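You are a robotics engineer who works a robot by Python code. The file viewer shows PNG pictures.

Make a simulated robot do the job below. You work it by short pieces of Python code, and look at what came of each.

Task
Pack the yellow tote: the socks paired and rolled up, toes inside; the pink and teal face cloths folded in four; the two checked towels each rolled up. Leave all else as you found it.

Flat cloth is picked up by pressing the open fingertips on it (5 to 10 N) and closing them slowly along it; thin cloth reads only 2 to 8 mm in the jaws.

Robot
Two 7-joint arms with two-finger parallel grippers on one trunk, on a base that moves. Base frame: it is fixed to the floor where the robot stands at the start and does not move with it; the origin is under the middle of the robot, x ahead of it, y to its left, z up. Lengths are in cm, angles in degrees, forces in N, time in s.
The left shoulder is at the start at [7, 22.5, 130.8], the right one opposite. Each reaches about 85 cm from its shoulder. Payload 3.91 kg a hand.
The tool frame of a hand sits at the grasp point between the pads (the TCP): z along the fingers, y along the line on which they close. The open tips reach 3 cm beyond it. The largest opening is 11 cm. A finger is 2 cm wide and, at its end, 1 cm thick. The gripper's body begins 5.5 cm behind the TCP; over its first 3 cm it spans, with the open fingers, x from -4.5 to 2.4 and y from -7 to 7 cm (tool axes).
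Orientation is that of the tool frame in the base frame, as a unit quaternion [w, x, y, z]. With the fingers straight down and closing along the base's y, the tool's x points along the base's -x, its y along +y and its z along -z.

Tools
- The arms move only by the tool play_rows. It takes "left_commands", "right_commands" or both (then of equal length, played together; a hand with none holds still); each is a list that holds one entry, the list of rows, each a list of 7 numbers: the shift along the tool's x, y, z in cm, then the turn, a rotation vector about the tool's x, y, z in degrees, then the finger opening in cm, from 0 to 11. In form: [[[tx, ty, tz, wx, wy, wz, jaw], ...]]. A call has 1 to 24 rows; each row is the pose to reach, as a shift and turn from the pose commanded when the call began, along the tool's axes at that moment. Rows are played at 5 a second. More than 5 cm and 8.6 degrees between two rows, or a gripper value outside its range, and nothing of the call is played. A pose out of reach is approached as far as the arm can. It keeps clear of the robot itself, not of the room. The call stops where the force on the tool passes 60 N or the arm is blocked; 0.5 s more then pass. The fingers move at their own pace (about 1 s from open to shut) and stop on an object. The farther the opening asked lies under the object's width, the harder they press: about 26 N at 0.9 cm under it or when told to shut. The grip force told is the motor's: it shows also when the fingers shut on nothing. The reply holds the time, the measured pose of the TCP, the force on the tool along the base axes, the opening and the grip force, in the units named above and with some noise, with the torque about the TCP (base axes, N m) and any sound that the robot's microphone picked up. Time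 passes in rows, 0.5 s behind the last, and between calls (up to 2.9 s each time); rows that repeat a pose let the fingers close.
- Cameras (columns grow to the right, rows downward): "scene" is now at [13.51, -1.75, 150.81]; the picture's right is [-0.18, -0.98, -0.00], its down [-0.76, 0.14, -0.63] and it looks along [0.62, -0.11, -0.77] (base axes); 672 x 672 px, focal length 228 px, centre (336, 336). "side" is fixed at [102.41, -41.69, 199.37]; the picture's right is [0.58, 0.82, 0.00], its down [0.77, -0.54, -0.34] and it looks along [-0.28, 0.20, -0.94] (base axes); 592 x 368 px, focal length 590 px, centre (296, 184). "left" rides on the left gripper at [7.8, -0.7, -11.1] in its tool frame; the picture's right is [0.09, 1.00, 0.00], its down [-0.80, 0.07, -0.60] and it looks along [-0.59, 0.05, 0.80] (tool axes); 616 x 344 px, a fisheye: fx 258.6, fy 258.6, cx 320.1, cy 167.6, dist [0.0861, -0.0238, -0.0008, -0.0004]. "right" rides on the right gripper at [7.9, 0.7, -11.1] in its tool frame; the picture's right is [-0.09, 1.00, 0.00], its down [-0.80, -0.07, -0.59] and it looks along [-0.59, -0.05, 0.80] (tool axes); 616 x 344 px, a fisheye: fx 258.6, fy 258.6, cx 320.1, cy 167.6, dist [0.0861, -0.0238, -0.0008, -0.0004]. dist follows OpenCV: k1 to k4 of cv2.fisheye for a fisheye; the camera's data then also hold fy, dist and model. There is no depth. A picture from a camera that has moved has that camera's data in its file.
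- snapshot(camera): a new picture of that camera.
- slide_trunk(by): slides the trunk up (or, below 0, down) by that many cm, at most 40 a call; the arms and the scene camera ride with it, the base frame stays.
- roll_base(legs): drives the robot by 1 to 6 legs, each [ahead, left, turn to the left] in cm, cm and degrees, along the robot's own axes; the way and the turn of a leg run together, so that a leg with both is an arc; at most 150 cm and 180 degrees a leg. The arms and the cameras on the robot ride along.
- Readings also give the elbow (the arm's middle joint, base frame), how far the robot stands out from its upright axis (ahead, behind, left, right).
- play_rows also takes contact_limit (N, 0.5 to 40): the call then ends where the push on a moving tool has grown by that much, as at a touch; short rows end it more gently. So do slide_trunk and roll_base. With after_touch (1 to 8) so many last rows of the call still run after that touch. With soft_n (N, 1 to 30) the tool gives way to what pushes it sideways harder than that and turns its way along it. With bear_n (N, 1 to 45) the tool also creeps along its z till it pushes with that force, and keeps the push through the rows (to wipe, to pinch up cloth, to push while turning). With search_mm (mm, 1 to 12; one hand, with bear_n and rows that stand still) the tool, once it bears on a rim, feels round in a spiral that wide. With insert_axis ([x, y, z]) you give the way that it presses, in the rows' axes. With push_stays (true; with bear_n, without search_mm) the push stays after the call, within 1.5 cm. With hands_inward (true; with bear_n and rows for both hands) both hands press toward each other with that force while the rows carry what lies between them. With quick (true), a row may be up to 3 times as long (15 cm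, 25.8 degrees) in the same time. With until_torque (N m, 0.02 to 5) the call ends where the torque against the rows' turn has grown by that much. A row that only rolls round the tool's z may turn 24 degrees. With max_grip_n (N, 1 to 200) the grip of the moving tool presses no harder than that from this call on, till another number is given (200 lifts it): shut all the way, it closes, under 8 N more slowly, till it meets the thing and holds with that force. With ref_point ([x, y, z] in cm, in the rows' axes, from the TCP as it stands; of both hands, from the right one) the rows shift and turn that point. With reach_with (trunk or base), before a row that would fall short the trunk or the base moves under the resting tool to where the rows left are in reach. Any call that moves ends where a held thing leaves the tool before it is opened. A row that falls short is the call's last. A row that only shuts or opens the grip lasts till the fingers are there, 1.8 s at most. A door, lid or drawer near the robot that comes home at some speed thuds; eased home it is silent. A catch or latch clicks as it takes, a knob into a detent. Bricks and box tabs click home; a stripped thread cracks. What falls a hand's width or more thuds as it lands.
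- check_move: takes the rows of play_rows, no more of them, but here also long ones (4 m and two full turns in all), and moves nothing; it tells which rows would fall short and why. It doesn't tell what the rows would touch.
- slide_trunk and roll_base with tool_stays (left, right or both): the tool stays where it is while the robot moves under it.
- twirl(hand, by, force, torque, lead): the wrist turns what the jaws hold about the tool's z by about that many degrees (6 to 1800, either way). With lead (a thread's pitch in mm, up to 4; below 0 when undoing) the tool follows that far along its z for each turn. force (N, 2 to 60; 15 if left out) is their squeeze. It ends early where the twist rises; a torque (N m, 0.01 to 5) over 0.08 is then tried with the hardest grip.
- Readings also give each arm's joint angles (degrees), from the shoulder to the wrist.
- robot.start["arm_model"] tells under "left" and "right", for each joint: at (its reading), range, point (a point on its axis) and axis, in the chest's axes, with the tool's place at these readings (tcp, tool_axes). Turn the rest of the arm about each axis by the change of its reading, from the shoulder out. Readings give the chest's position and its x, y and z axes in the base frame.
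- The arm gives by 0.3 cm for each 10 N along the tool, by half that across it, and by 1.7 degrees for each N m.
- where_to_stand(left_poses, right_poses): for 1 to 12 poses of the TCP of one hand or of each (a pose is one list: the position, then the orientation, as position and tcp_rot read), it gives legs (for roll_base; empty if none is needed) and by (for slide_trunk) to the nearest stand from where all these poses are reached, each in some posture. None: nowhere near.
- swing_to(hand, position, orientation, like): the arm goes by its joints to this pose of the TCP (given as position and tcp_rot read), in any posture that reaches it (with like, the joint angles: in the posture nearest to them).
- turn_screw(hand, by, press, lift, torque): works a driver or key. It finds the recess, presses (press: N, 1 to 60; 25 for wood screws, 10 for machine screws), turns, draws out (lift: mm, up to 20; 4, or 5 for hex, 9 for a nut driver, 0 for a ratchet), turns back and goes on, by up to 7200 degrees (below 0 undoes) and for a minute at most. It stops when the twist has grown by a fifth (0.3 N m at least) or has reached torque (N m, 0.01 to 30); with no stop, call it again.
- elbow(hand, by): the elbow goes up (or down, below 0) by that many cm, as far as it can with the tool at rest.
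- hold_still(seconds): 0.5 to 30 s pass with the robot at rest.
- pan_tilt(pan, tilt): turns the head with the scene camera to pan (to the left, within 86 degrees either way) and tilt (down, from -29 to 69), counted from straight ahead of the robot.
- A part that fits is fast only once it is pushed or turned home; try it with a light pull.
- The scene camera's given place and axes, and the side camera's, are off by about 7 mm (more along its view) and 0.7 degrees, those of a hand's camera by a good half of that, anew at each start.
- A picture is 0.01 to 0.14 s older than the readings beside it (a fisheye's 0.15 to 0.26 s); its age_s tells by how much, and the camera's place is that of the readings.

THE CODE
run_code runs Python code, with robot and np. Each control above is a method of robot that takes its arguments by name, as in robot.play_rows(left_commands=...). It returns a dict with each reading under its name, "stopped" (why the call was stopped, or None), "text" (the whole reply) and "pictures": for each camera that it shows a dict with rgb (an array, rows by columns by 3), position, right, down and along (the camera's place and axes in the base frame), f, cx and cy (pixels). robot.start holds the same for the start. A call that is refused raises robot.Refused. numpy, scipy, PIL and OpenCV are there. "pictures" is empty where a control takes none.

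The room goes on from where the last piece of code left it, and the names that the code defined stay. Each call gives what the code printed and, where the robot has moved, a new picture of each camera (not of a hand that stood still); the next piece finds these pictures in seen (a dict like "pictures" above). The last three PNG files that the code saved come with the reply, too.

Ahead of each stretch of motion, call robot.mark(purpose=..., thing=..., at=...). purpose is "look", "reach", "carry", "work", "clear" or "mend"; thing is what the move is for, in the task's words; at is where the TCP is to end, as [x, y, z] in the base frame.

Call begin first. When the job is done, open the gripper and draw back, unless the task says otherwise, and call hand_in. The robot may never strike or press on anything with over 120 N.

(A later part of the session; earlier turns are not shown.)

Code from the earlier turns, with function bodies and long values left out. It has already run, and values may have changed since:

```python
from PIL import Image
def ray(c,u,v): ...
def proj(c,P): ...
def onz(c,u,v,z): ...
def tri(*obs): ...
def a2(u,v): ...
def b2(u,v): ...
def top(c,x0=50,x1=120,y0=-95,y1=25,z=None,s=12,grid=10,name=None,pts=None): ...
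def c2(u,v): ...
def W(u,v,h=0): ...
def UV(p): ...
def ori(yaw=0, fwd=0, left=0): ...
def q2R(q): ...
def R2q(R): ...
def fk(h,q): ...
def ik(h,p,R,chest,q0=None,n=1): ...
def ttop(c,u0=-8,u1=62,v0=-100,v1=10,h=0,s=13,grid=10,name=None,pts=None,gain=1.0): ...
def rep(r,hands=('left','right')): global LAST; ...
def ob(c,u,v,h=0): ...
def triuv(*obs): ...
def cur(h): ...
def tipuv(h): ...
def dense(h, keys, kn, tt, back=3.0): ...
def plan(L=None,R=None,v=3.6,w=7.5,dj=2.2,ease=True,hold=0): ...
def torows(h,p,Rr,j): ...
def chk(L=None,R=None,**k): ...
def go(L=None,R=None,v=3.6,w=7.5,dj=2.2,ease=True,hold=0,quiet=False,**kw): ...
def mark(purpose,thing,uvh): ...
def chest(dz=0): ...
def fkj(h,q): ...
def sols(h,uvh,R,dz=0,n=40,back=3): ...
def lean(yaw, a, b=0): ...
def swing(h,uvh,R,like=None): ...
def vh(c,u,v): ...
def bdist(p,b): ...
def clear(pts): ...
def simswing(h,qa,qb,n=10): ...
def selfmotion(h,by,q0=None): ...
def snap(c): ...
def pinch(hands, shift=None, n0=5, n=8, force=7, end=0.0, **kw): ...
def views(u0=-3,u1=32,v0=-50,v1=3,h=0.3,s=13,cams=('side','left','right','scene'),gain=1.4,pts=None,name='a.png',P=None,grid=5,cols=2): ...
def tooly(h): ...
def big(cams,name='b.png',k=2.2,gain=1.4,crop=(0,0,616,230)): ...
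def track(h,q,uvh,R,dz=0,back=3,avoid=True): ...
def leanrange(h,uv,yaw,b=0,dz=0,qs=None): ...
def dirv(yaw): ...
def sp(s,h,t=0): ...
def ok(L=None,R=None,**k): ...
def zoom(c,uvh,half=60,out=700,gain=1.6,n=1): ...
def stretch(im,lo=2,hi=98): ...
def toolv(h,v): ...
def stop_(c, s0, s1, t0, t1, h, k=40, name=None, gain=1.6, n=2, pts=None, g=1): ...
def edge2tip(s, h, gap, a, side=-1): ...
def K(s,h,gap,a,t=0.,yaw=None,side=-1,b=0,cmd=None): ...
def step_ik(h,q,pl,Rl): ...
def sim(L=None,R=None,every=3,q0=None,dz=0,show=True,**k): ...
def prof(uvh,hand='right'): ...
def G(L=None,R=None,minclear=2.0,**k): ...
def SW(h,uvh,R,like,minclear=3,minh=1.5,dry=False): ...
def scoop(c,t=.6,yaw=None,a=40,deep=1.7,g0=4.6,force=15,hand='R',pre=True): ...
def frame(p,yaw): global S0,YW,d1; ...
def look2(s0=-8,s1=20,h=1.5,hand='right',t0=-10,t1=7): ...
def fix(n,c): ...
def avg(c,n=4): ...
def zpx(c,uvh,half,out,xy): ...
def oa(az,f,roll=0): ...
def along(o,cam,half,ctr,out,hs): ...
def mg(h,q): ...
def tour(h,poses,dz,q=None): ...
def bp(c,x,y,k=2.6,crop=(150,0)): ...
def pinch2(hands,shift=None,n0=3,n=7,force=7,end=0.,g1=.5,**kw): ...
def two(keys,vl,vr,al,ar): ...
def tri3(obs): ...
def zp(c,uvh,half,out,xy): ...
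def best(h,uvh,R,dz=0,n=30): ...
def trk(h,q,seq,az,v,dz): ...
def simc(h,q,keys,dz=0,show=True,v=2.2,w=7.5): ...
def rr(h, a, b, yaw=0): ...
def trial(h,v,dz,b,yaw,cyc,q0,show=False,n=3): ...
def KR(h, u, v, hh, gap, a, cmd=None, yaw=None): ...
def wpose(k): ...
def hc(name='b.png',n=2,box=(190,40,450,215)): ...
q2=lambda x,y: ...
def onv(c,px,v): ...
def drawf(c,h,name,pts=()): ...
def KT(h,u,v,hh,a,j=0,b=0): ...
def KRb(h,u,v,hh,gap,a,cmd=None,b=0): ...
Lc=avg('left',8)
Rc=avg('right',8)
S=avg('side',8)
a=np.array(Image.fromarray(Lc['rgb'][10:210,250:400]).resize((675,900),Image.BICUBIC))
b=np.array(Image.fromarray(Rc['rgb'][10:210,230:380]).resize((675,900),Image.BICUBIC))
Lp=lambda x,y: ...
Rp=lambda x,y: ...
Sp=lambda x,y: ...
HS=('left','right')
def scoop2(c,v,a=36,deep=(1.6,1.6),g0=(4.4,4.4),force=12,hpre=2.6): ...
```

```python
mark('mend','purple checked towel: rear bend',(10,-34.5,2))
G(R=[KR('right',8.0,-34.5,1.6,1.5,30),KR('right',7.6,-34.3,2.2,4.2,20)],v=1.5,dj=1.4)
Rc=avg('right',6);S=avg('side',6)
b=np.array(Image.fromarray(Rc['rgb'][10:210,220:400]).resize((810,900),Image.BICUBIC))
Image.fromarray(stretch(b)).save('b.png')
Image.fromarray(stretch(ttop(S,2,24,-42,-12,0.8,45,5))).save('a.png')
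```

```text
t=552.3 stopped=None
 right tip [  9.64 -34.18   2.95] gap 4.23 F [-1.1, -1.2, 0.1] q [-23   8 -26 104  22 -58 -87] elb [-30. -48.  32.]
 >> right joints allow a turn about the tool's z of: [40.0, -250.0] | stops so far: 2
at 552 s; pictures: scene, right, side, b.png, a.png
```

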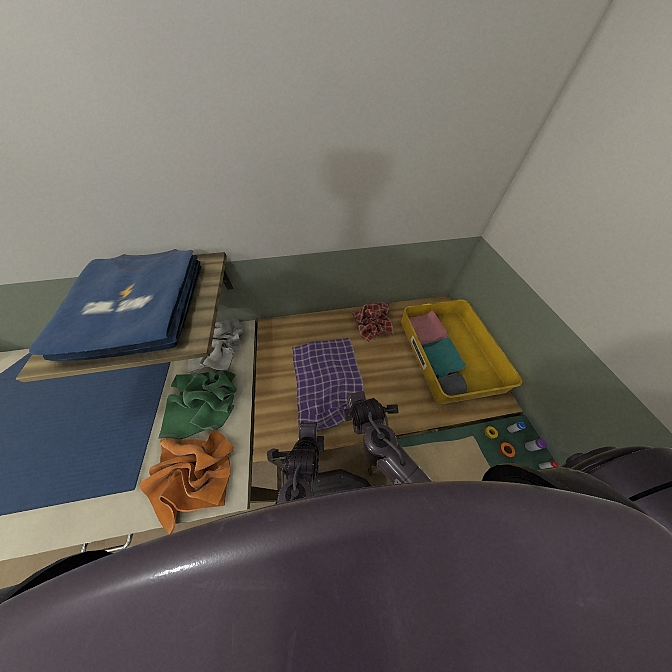

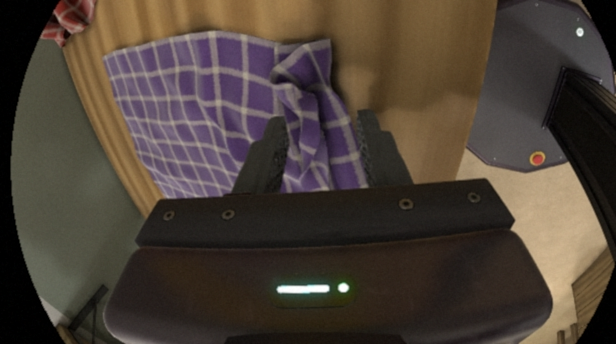

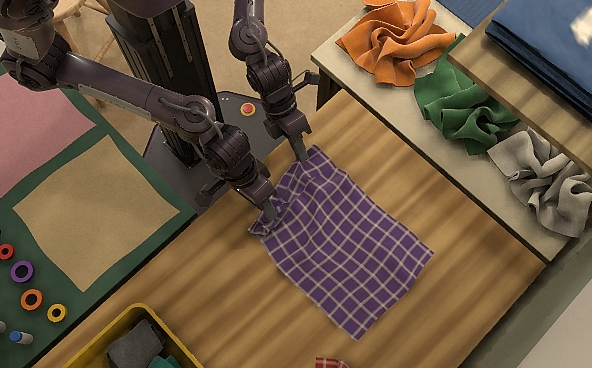

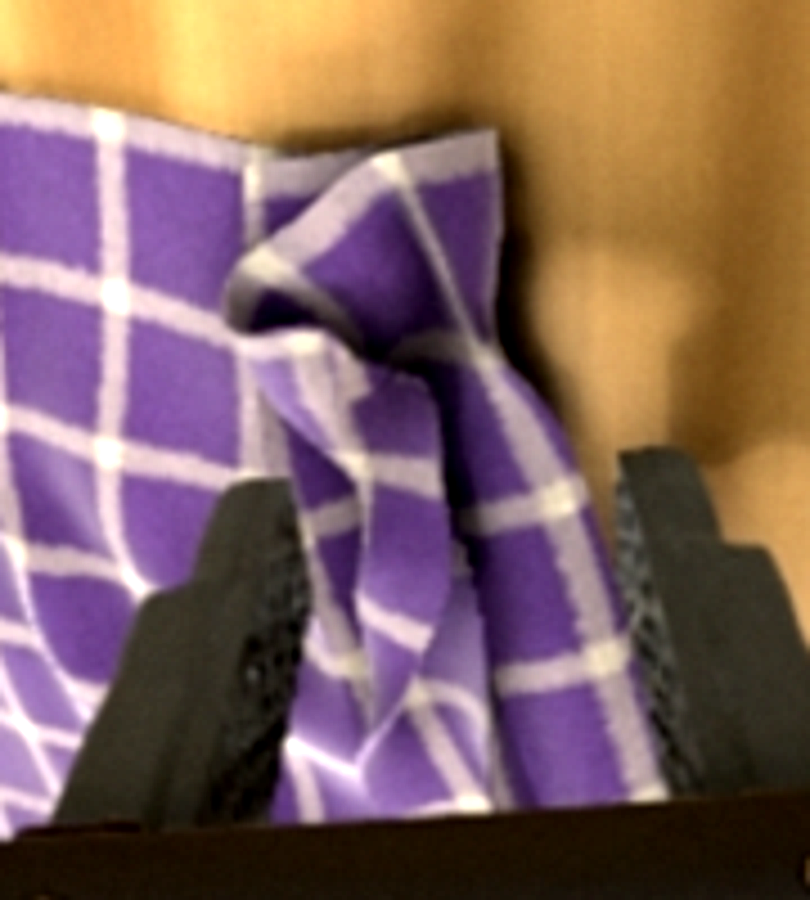

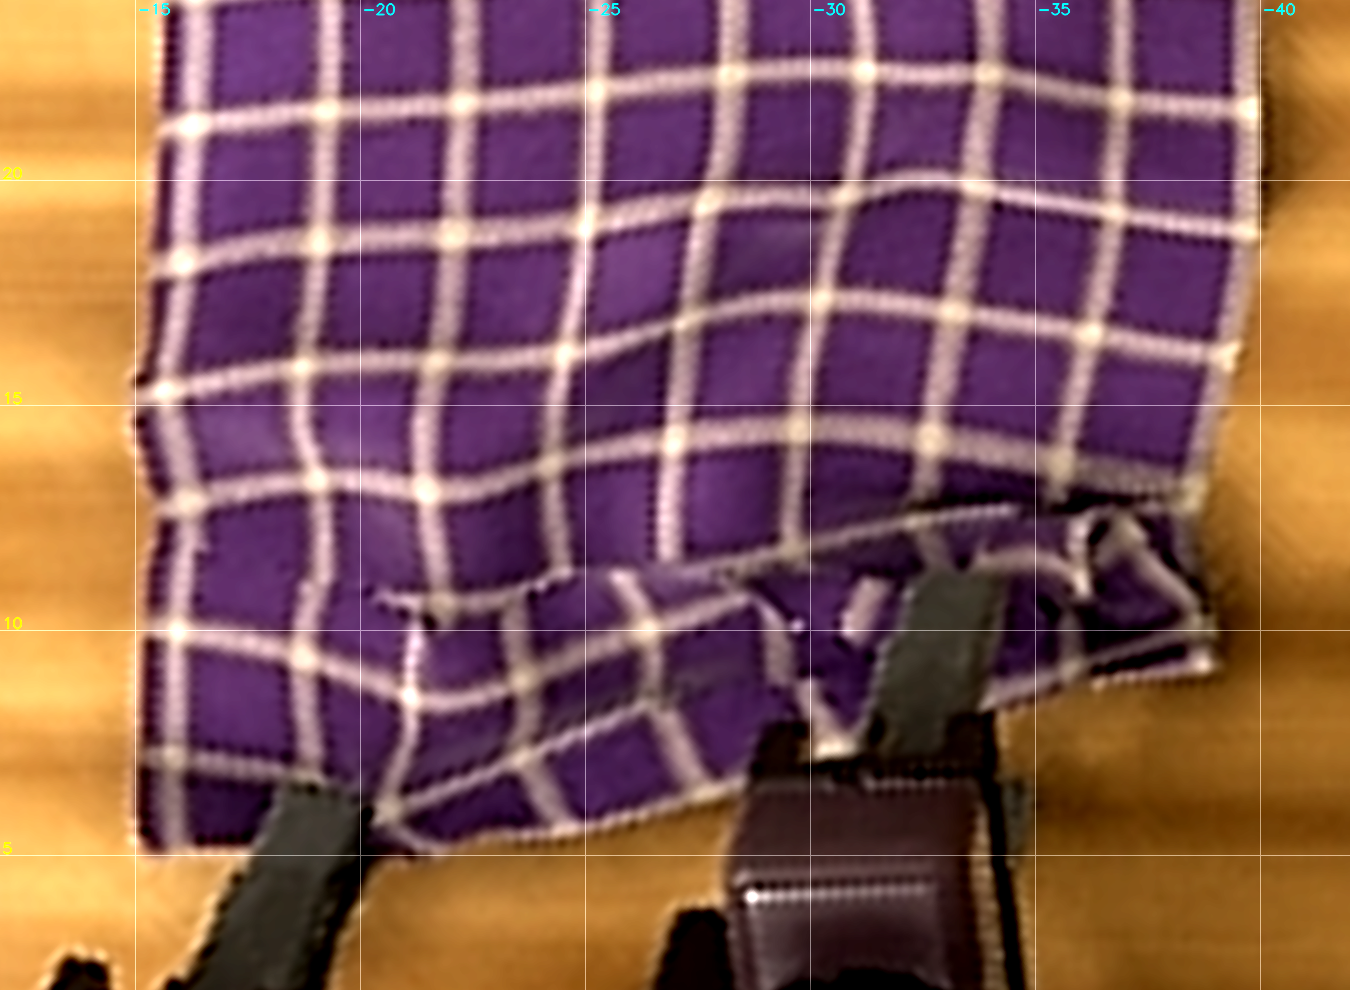

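```python
G(R=[KR('right',7.5,-36.6,1.9,3.8,22),KR('right',8.0,-36.9,.5,3.8,22)],v=1.8,quiet=True)
G(R=[KR('right',8.9,-36.9,.5,2.7,22),KR('right',9.6,-36.9,.52,1.2,24),KR('right',9.6,-36.9,.52,1.0,24,cmd=0)],v=.8,dj=.8,hold=2,ease=False,max_grip_n=12)
hc(box=(170,0,470,200))
```

```text
t=556.6 stopped=None
 right tip [ 10.04 -36.89   0.82] gap 0.32 F [-0.6, 0.6, 1.5] q [-26   8 -20 101  16 -49 -86] elb [-31. -48.  33.]
 >> right joints allow a turn about the tool's z of: [30.0, -230.0] | stops so far: 2
at 557 s; pictures: scene, right, side, b.png
```

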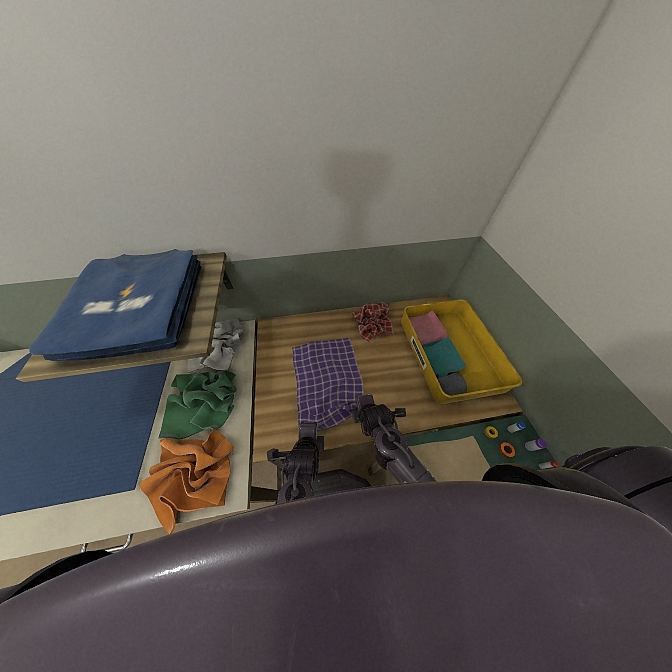

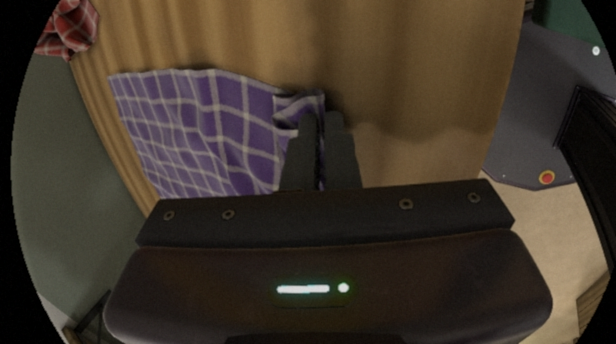

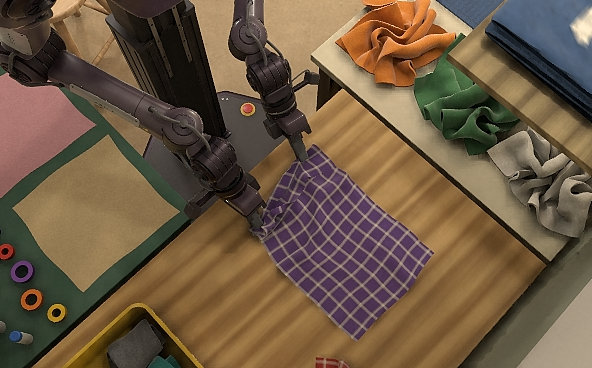

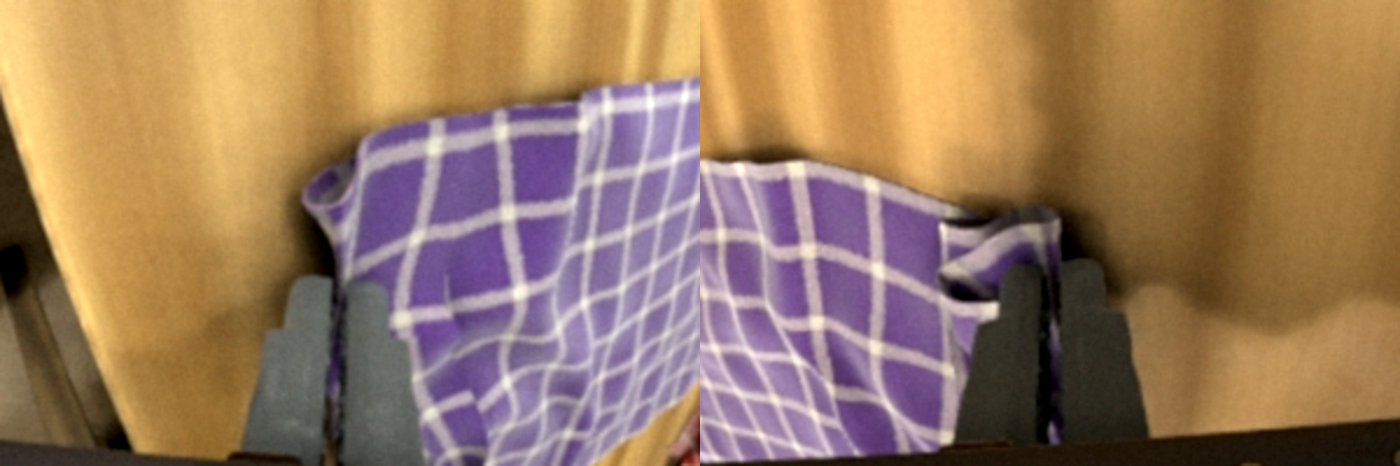

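```python
mark('work','purple checked towel: roll',(2.3,-28,2.2))
G([KT('left',4,-19.4,1.5,34),KT('left',1.3,-19.2,2.2,32)],[KT('right',7,-37,1.4,27),KT('right',3.4,-37.2,2.2,28)],v=1.6)
hc(box=(170,0,470,200))
S=avg('side',4);Image.fromarray(stretch(ttop(S,-2,44,-44,-10,0.5,22,5))).save('a.png')
```

```text
t=558.4 stopped=None
 left tip [  1.28 -19.23   2.12] gap 0.26 F [1.7, -2.6, 1.5] q [-31  12 -46 101  38 -35 -91] elb [-34.   5.  34.]
 right tip [  3.38 -37.21   2.13] gap 0.23 F [-0.7, -0.2, 0.4] q [-39  12 -23 109  20 -41 -86] elb [-37. -50.  36.]
 >> left joints allow a turn about the tool's z of: [260.0, -70.0] | right joints allow a turn about the tool's z of: [50.0, -210.0] | stops so far: 2
at 558 s; pictures: scene, right, left, side, b.png, a.png
```

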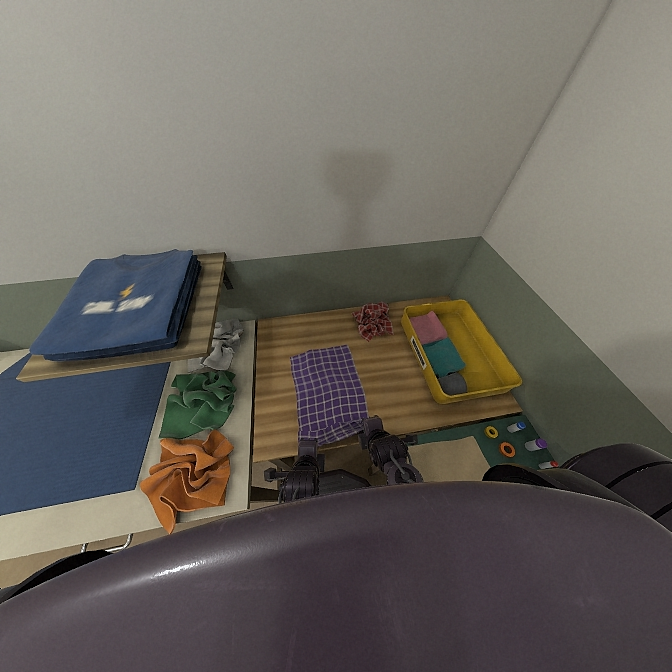

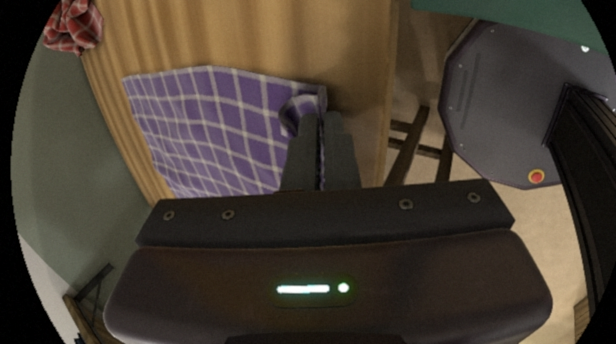

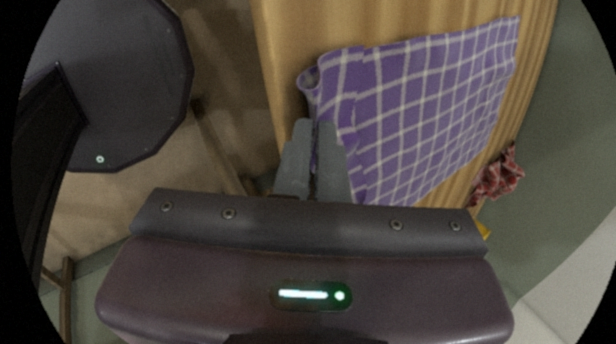

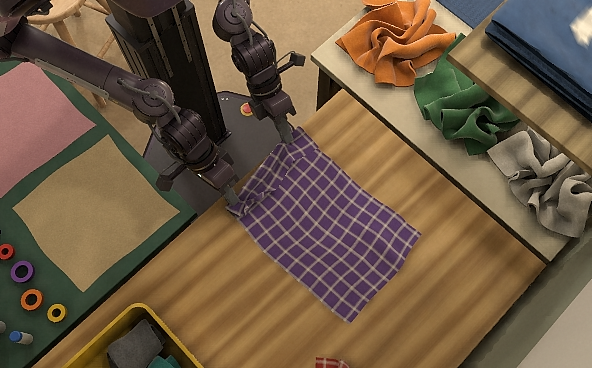

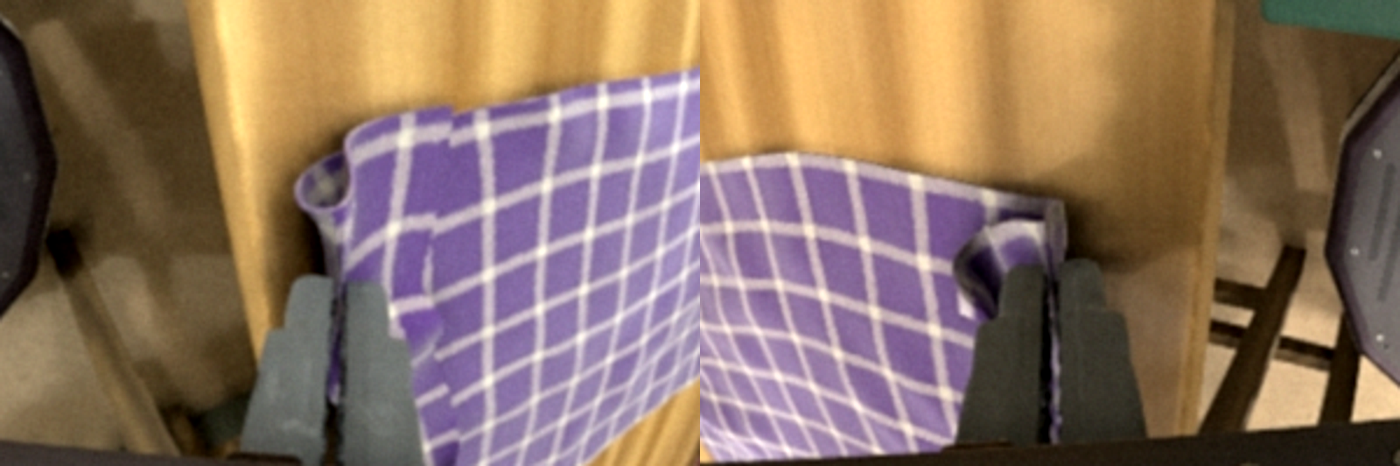

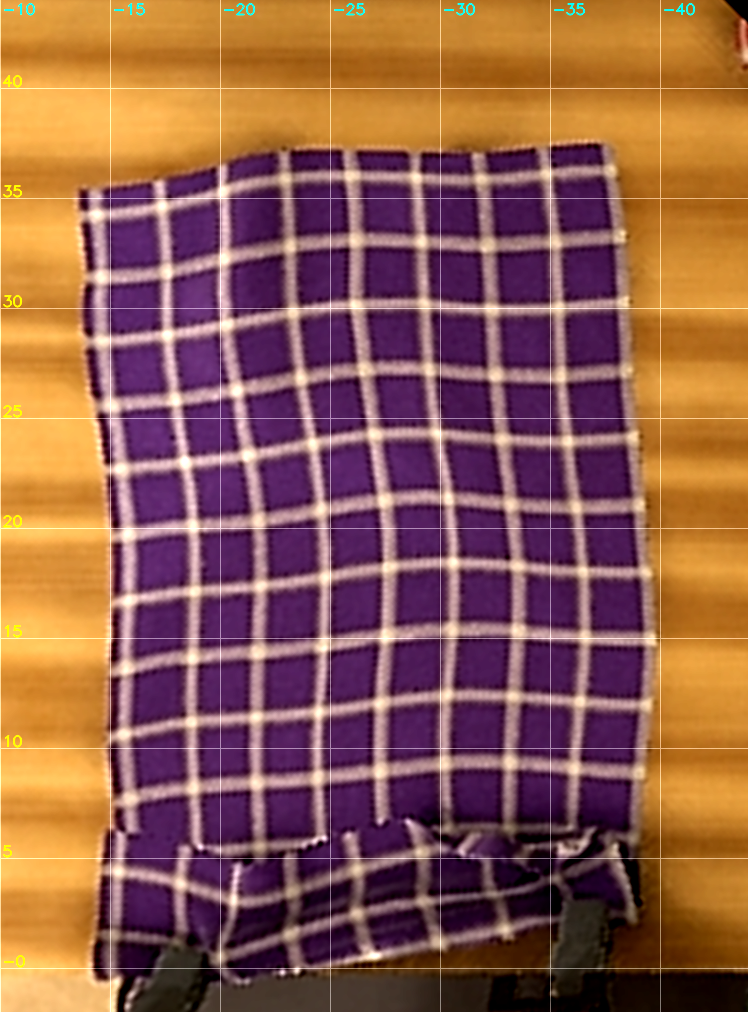

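```python
vl,vr=-19.2,-37.2
L=[KT('left',u,vl,hh,a,0,bb) for u,hh,a,bb in ((2.6,3.8,22,0),(5.3,4.5,8,-1),(7.9,3.6,-5,-2),(9,1.8,-12,-2))]
R=[KT('right',u,vr,hh,a,0,0) for u,hh,a in ((4.6,3.5,18),(6.8,4.1,4),(9.1,3.4,-9),(10.1,2.1,-17))]
print(sim(L,R,v=1.6,w=6,show=False))
G(L,R,v=1.6,w=6)
hc(box=(170,0,470,200))
```

```text
{'left': (array([  2.03398201,  -2.69455489, -31.44393526,  78.40668471,
        -0.11873942, -92.87826786, -68.77448106]), (12.2, 'table', 4), np.float64(0.6)), 'right': (array([ 4.23681020e-02, -1.48500325e+00, -1.31263327e+01,  8.08887346e+01,
        1.22568853e+01, -9.82821861e+01, -9.18410851e+01]), (12.6, 'table', 4), np.float64(0.0))}
t=561.4 stopped=None
 left tip [  9.05 -19.21   1.8 ] gap 0.23 F [1.4, -0.1, 1.5] q [   4   -5  -38   74   43  -93 -105] elb [-16.  -4.  31.]
 right tip [ 10.18 -37.18   2.05] gap 0.23 F [-1.9, 0.8, -1.2] q [ -1  -1 -14  82  12 -98 -91] elb [-18. -44.  30.]
 >> left joints allow a turn about the tool's z of: [180.0, -20.0] | right joints allow a turn about the tool's z of: [70.0, -150.0] | stops so far: 2
at 561 s; pictures: scene, right, left, side, b.png
```

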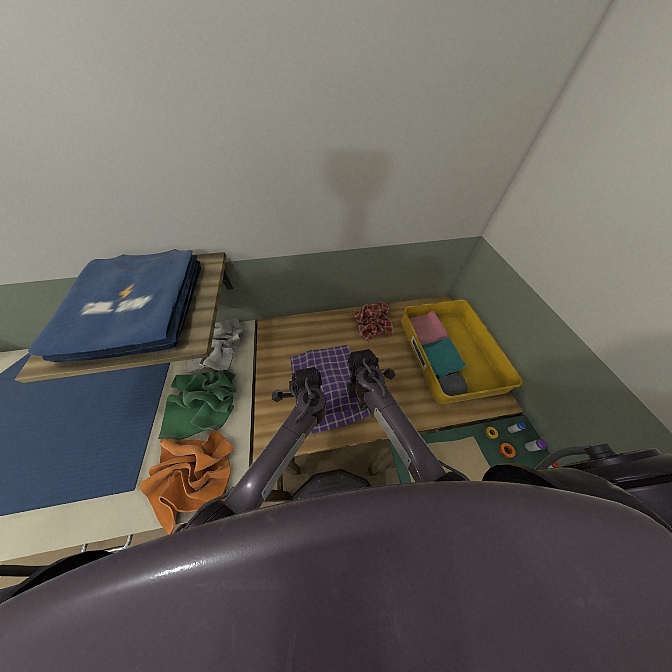

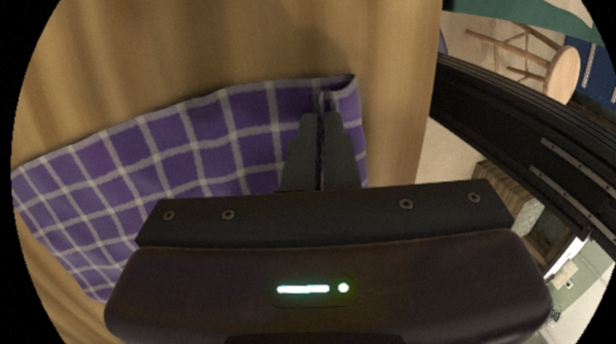

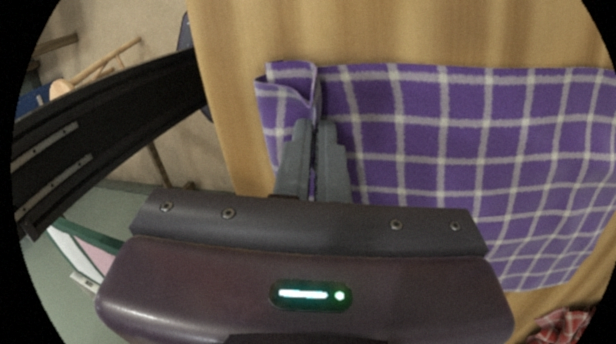

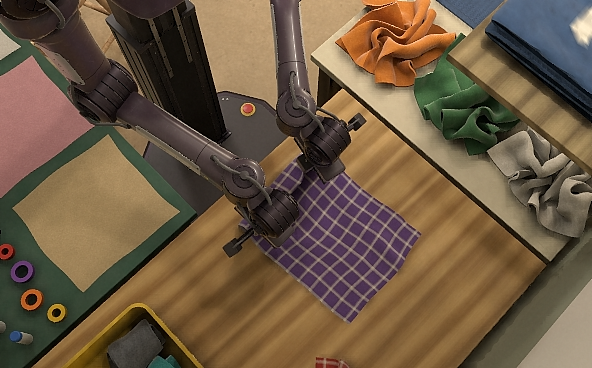

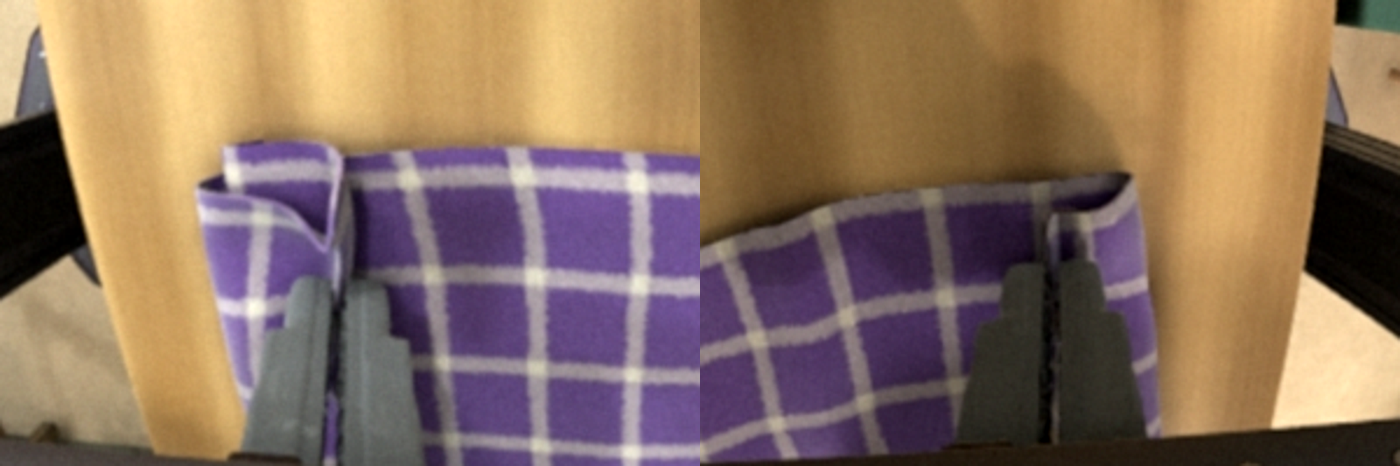

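```python
L=[KRb('left',9.2,vl,1.6,.3,-12,0,-2),KRb('left',9.3,vl,1.7,1.8,-9,None,-2),KRb('left',10.3,vl,1.6,2.6,-4,None,-2),KRb('left',9.6,vl,5,3.4,5,None,-1),KRb('left',2.5,-19.5,4.6,4,20)]
R=[KRb('right',10.1,vr,1.8,.3,-16,0),KRb('right',10.2,vr,1.9,1.8,-11),KRb('right',11.1,vr,1.8,2.6,-4),KRb('right',10.4,-36.8,5,3.4,5),KRb('right',3.5,-35,4.6,4,20)]
G(L[:3],R[:3],v=1.0,dj=.8,quiet=True,ease=False)
G(L[3:],R[3:],v=2.2)
def look3(u0=-2,u1=20):
    global Lc,Rc,S
    Lc=avg('left',6);Rc=avg('right',6);S=avg('side',6)
    a=np.array(Image.fromarray(Lc['rgb'][10:210,250:400]).resize((675,900),Image.BICUBIC))
    b=np.array(Image.fromarray(Rc['rgb'][10:210,230:380]).resize((675,900),Image.BICUBIC))
    Image.fromarray(np.hstack([stretch(a),stretch(b)])).save('b.png')
    Image.fromarray(stretch(ttop(S,u0,u1,-42,-12,0.8,45,5))).save('a.png')
look3()
```

```text
t=564.5 stopped=None
 left tip [  4.32 -19.86   5.23] gap 3.83 F [0.4, -0.6, 0.5] q [ -24    4  -44  105   47  -57 -106] elb [-31.   1.  32.]
 right tip [  5.41 -34.86   5.27] gap 3.83 F [-0.4, 0.0, 0.3] q [-29  15 -31 113  27 -60 -86] elb [-32. -52.  34.]
 >> left joints allow a turn about the tool's z of: [270.0, -30.0] | right joints allow a turn about the tool's z of: [50.0, -250.0] | stops so far: 2
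at 564 s; pictures: scene, right, left, side, b.png, a.png
```

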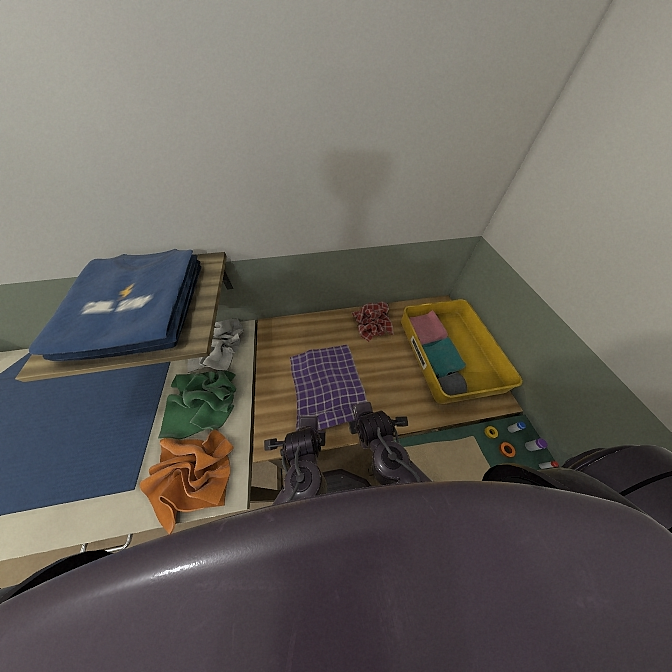

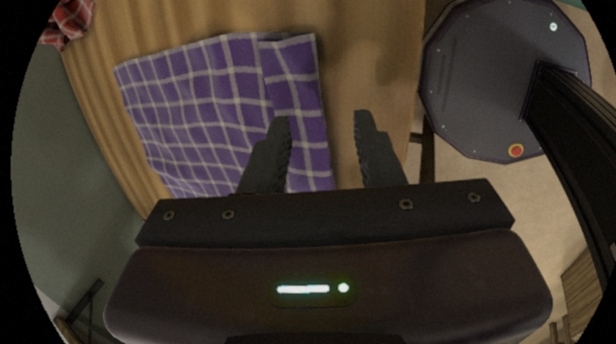

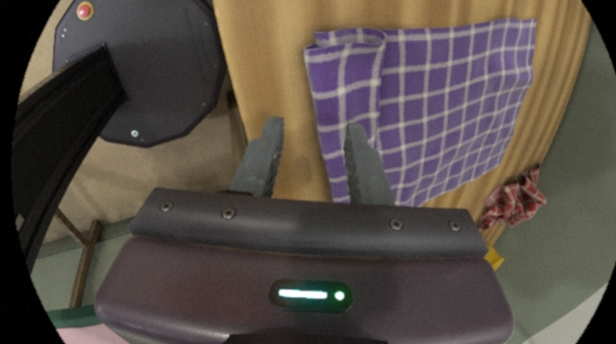

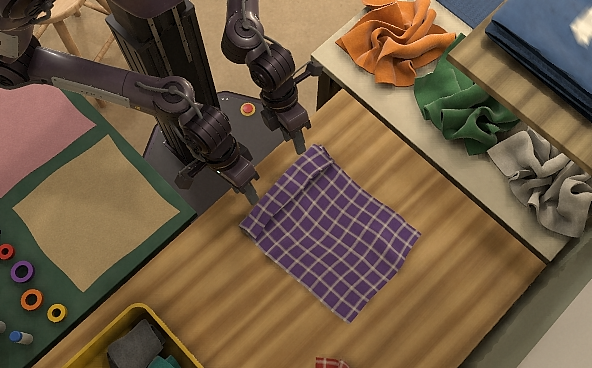

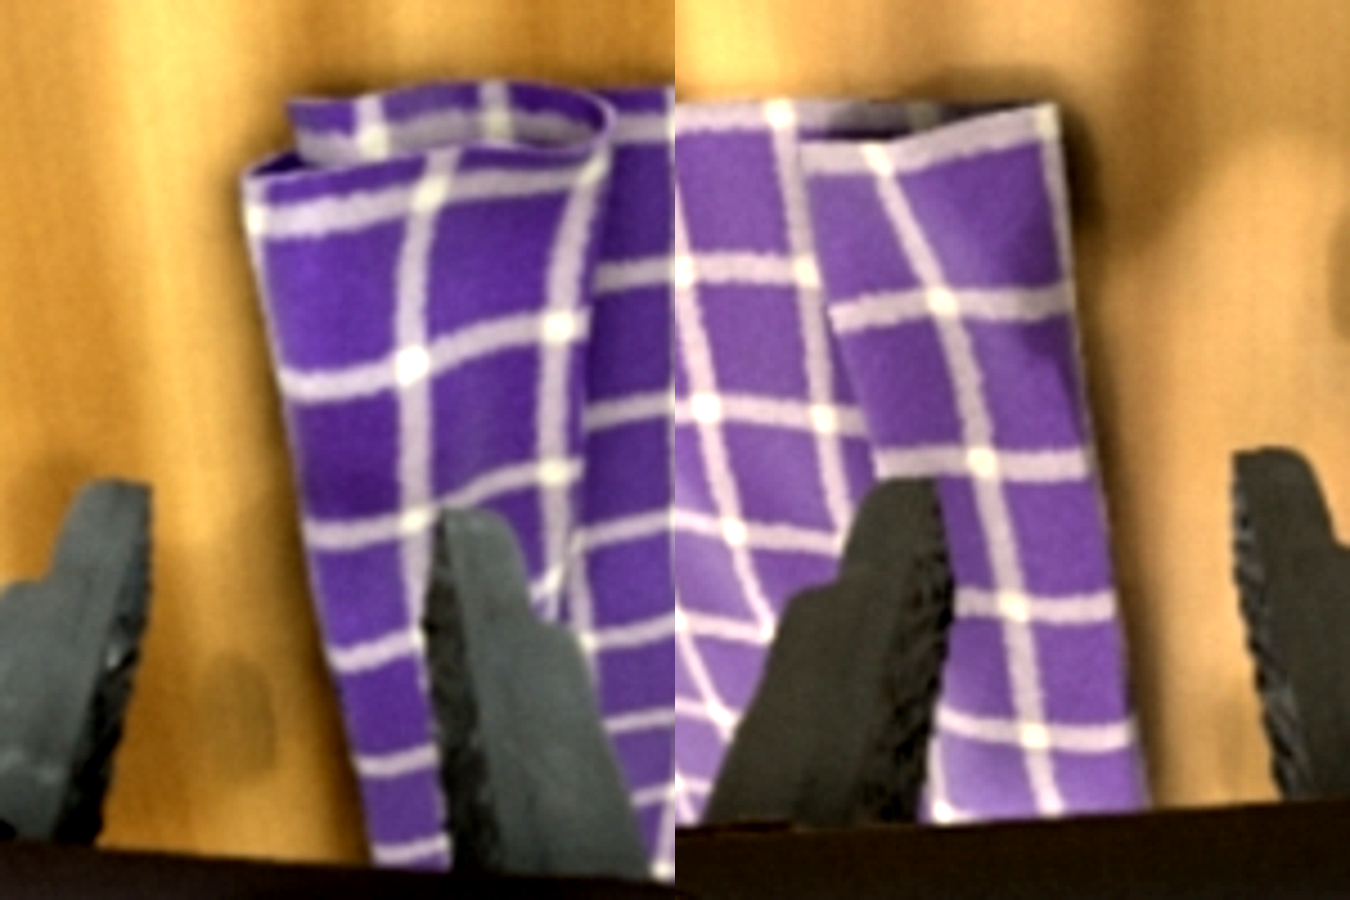

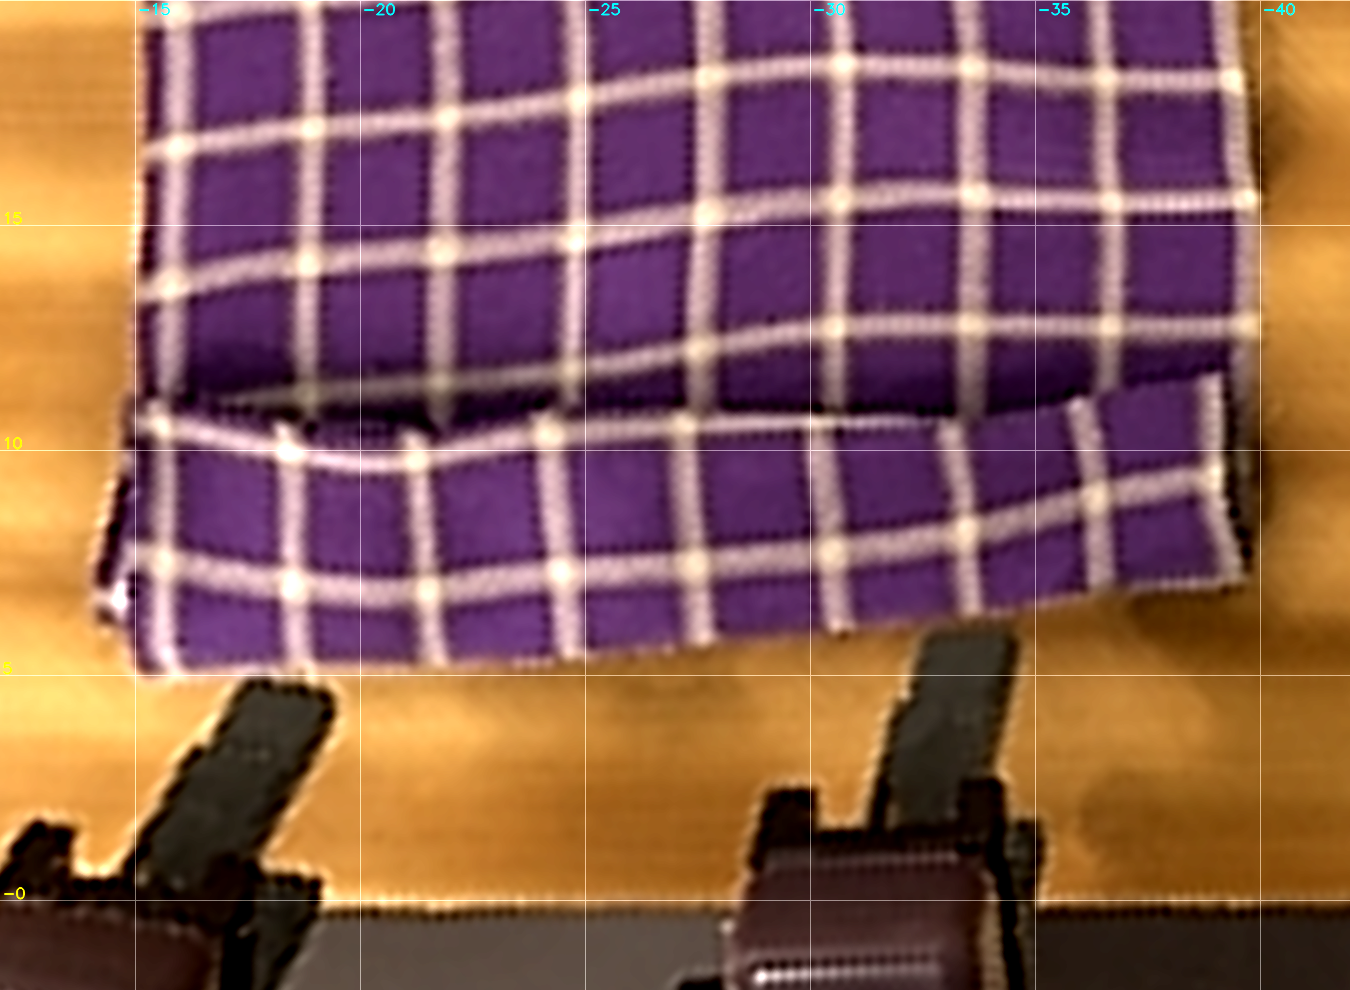

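```python
def scoop2(c,v,a=23,deep=1.1,g0=4.0,force=12,hpre=2.6):
    h0=np.sin(np.radians(a))+.11;A={};B={}
    for i,h in enumerate(HS):
        A[h]=[KR(h,c[i]-1.6,v[i],hpre,g0,a-2),KR(h,c[i]-.7,v[i],h0,g0,a-1)]
        B[h]=[KR(h,c[i]+deep*.3,v[i],h0,g0*.72,a-1),KR(h,c[i]+deep,v[i],h0+.02,1.3,a+1),KR(h,c[i]+deep,v[i],h0+.02,1.1,a+1,cmd=0)]
    mark('reach','checked towel: rear bend of the roll',((c[0]+c[1])/2,(v[0]+v[1])/2,1))
    G(A['left'],A['right'],v=2.2,quiet=True)
    return G(B['left'],B['right'],v=.8,dj=.8,hold=2,max_grip_n=force,ease=False)
scoop2((5.2,6.7),(-19.3,-35))
hc(box=(170,0,470,200))
```

```text
t=568.9 stopped=None
 left tip [  6.81 -19.38   0.74] gap 1.25 F [0.8, -2.2, 3.5] q [-24   2 -36  96  32 -47 -97] elb [-30.  -0.  32.]
 right tip [  8.35 -34.93   0.77] gap 0.90 F [0.1, -1.3, -0.2] q [-26  11 -26 102  19 -50 -82] elb [-31. -50.  33.]
 >> left joints allow a turn about the tool's z of: [250.0, -20.0] | right joints allow a turn about the tool's z of: [40.0, -240.0] | stops so far: 2
at 569 s; pictures: scene, right, left, side, b.png
```

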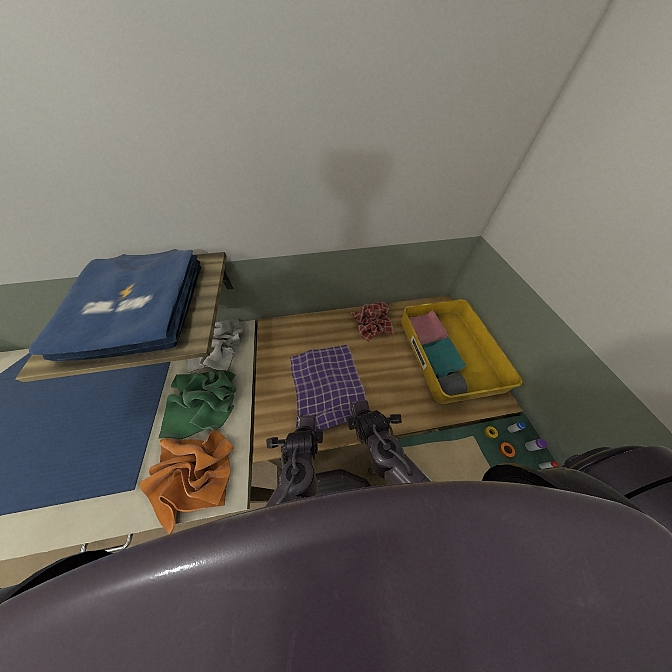

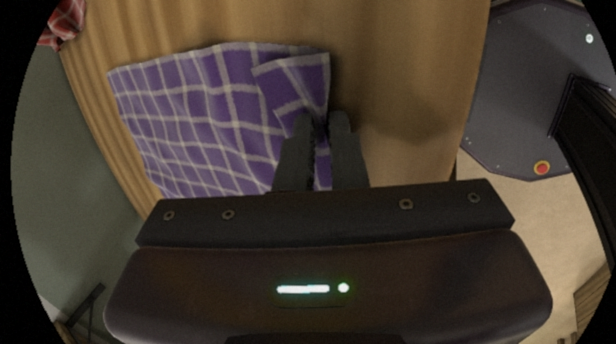

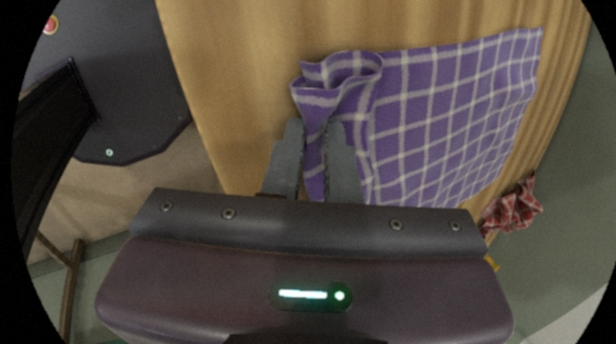

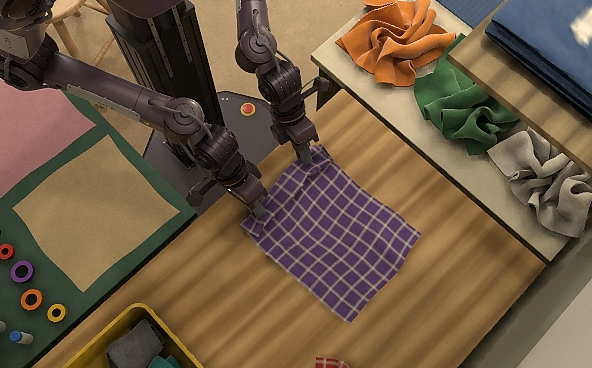

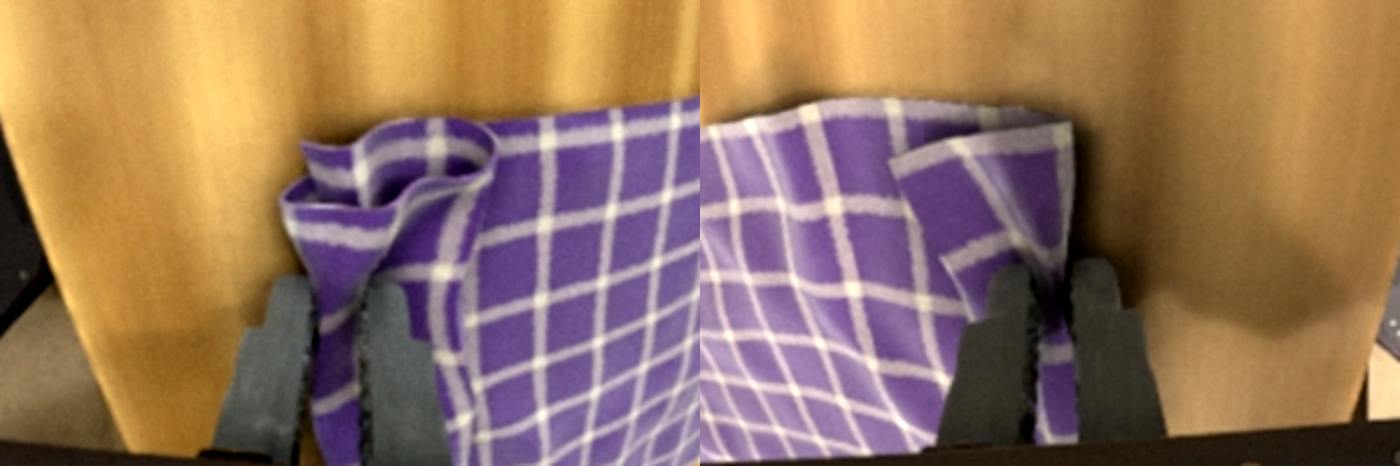

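```python
def flip2(u0,v,r,hend,h0=1.9,aend=(-12,-17),dv=(0,0),top=None):
    # u0: tips' u after the drag; r: radius to the pivot
    K_={}
    for i,h in enumerate(HS):
        t=tipuv(h);P=u0[i]+r[i]*.92;bb=-2 if h=='left' else 0;ht=(top or r)[i]
        ks=[((t[0]+u0[i])/2,(t[2]+h0)/2+.1,25,0),(u0[i],h0,24,0),(P-r[i]*.6,ht*.85+.3,17,0),(P,ht+.45,6,bb/2),(P+r[i]*.62,ht*.8+.3,aend[i]*.45,bb),(P+r[i]*.9,hend[i],aend[i],bb)]
        K_[h]=[KT(h,u,v[i],hh,a,0,b) for u,hh,a,b in ks]
    mark('work','checked towel: roll',(np.array(K_['left'][-1][0])+K_['right'][-1][0])/2)
    return G(K_['left'],K_['right'],v=1.7,w=6)
flip2((1.3,2.8),(-19.3,-35.1),(4.0,3.7),(2.0,2.1))
hc(box=(170,0,470,200))
```

```text
t=572.2 stopped=None
 left tip [  8.61 -19.3    2.  ] gap 0.26 F [0.9, -0.4, 1.5] q [   5   -6  -40   74   51  -94 -112] elb [-16.  -4.  31.]
 right tip [  9.54 -35.08   2.09] gap 0.38 F [-1.6, -0.4, 1.7] q [ -1  -2 -18  82  16 -98 -92] elb [-18. -44.  30.]
 >> left joints allow a turn about the tool's z of: [170.0, -10.0] | right joints allow a turn about the tool's z of: [70.0, -160.0] | stops so far: 2
at 572 s; pictures: scene, right, left, side, b.png
```

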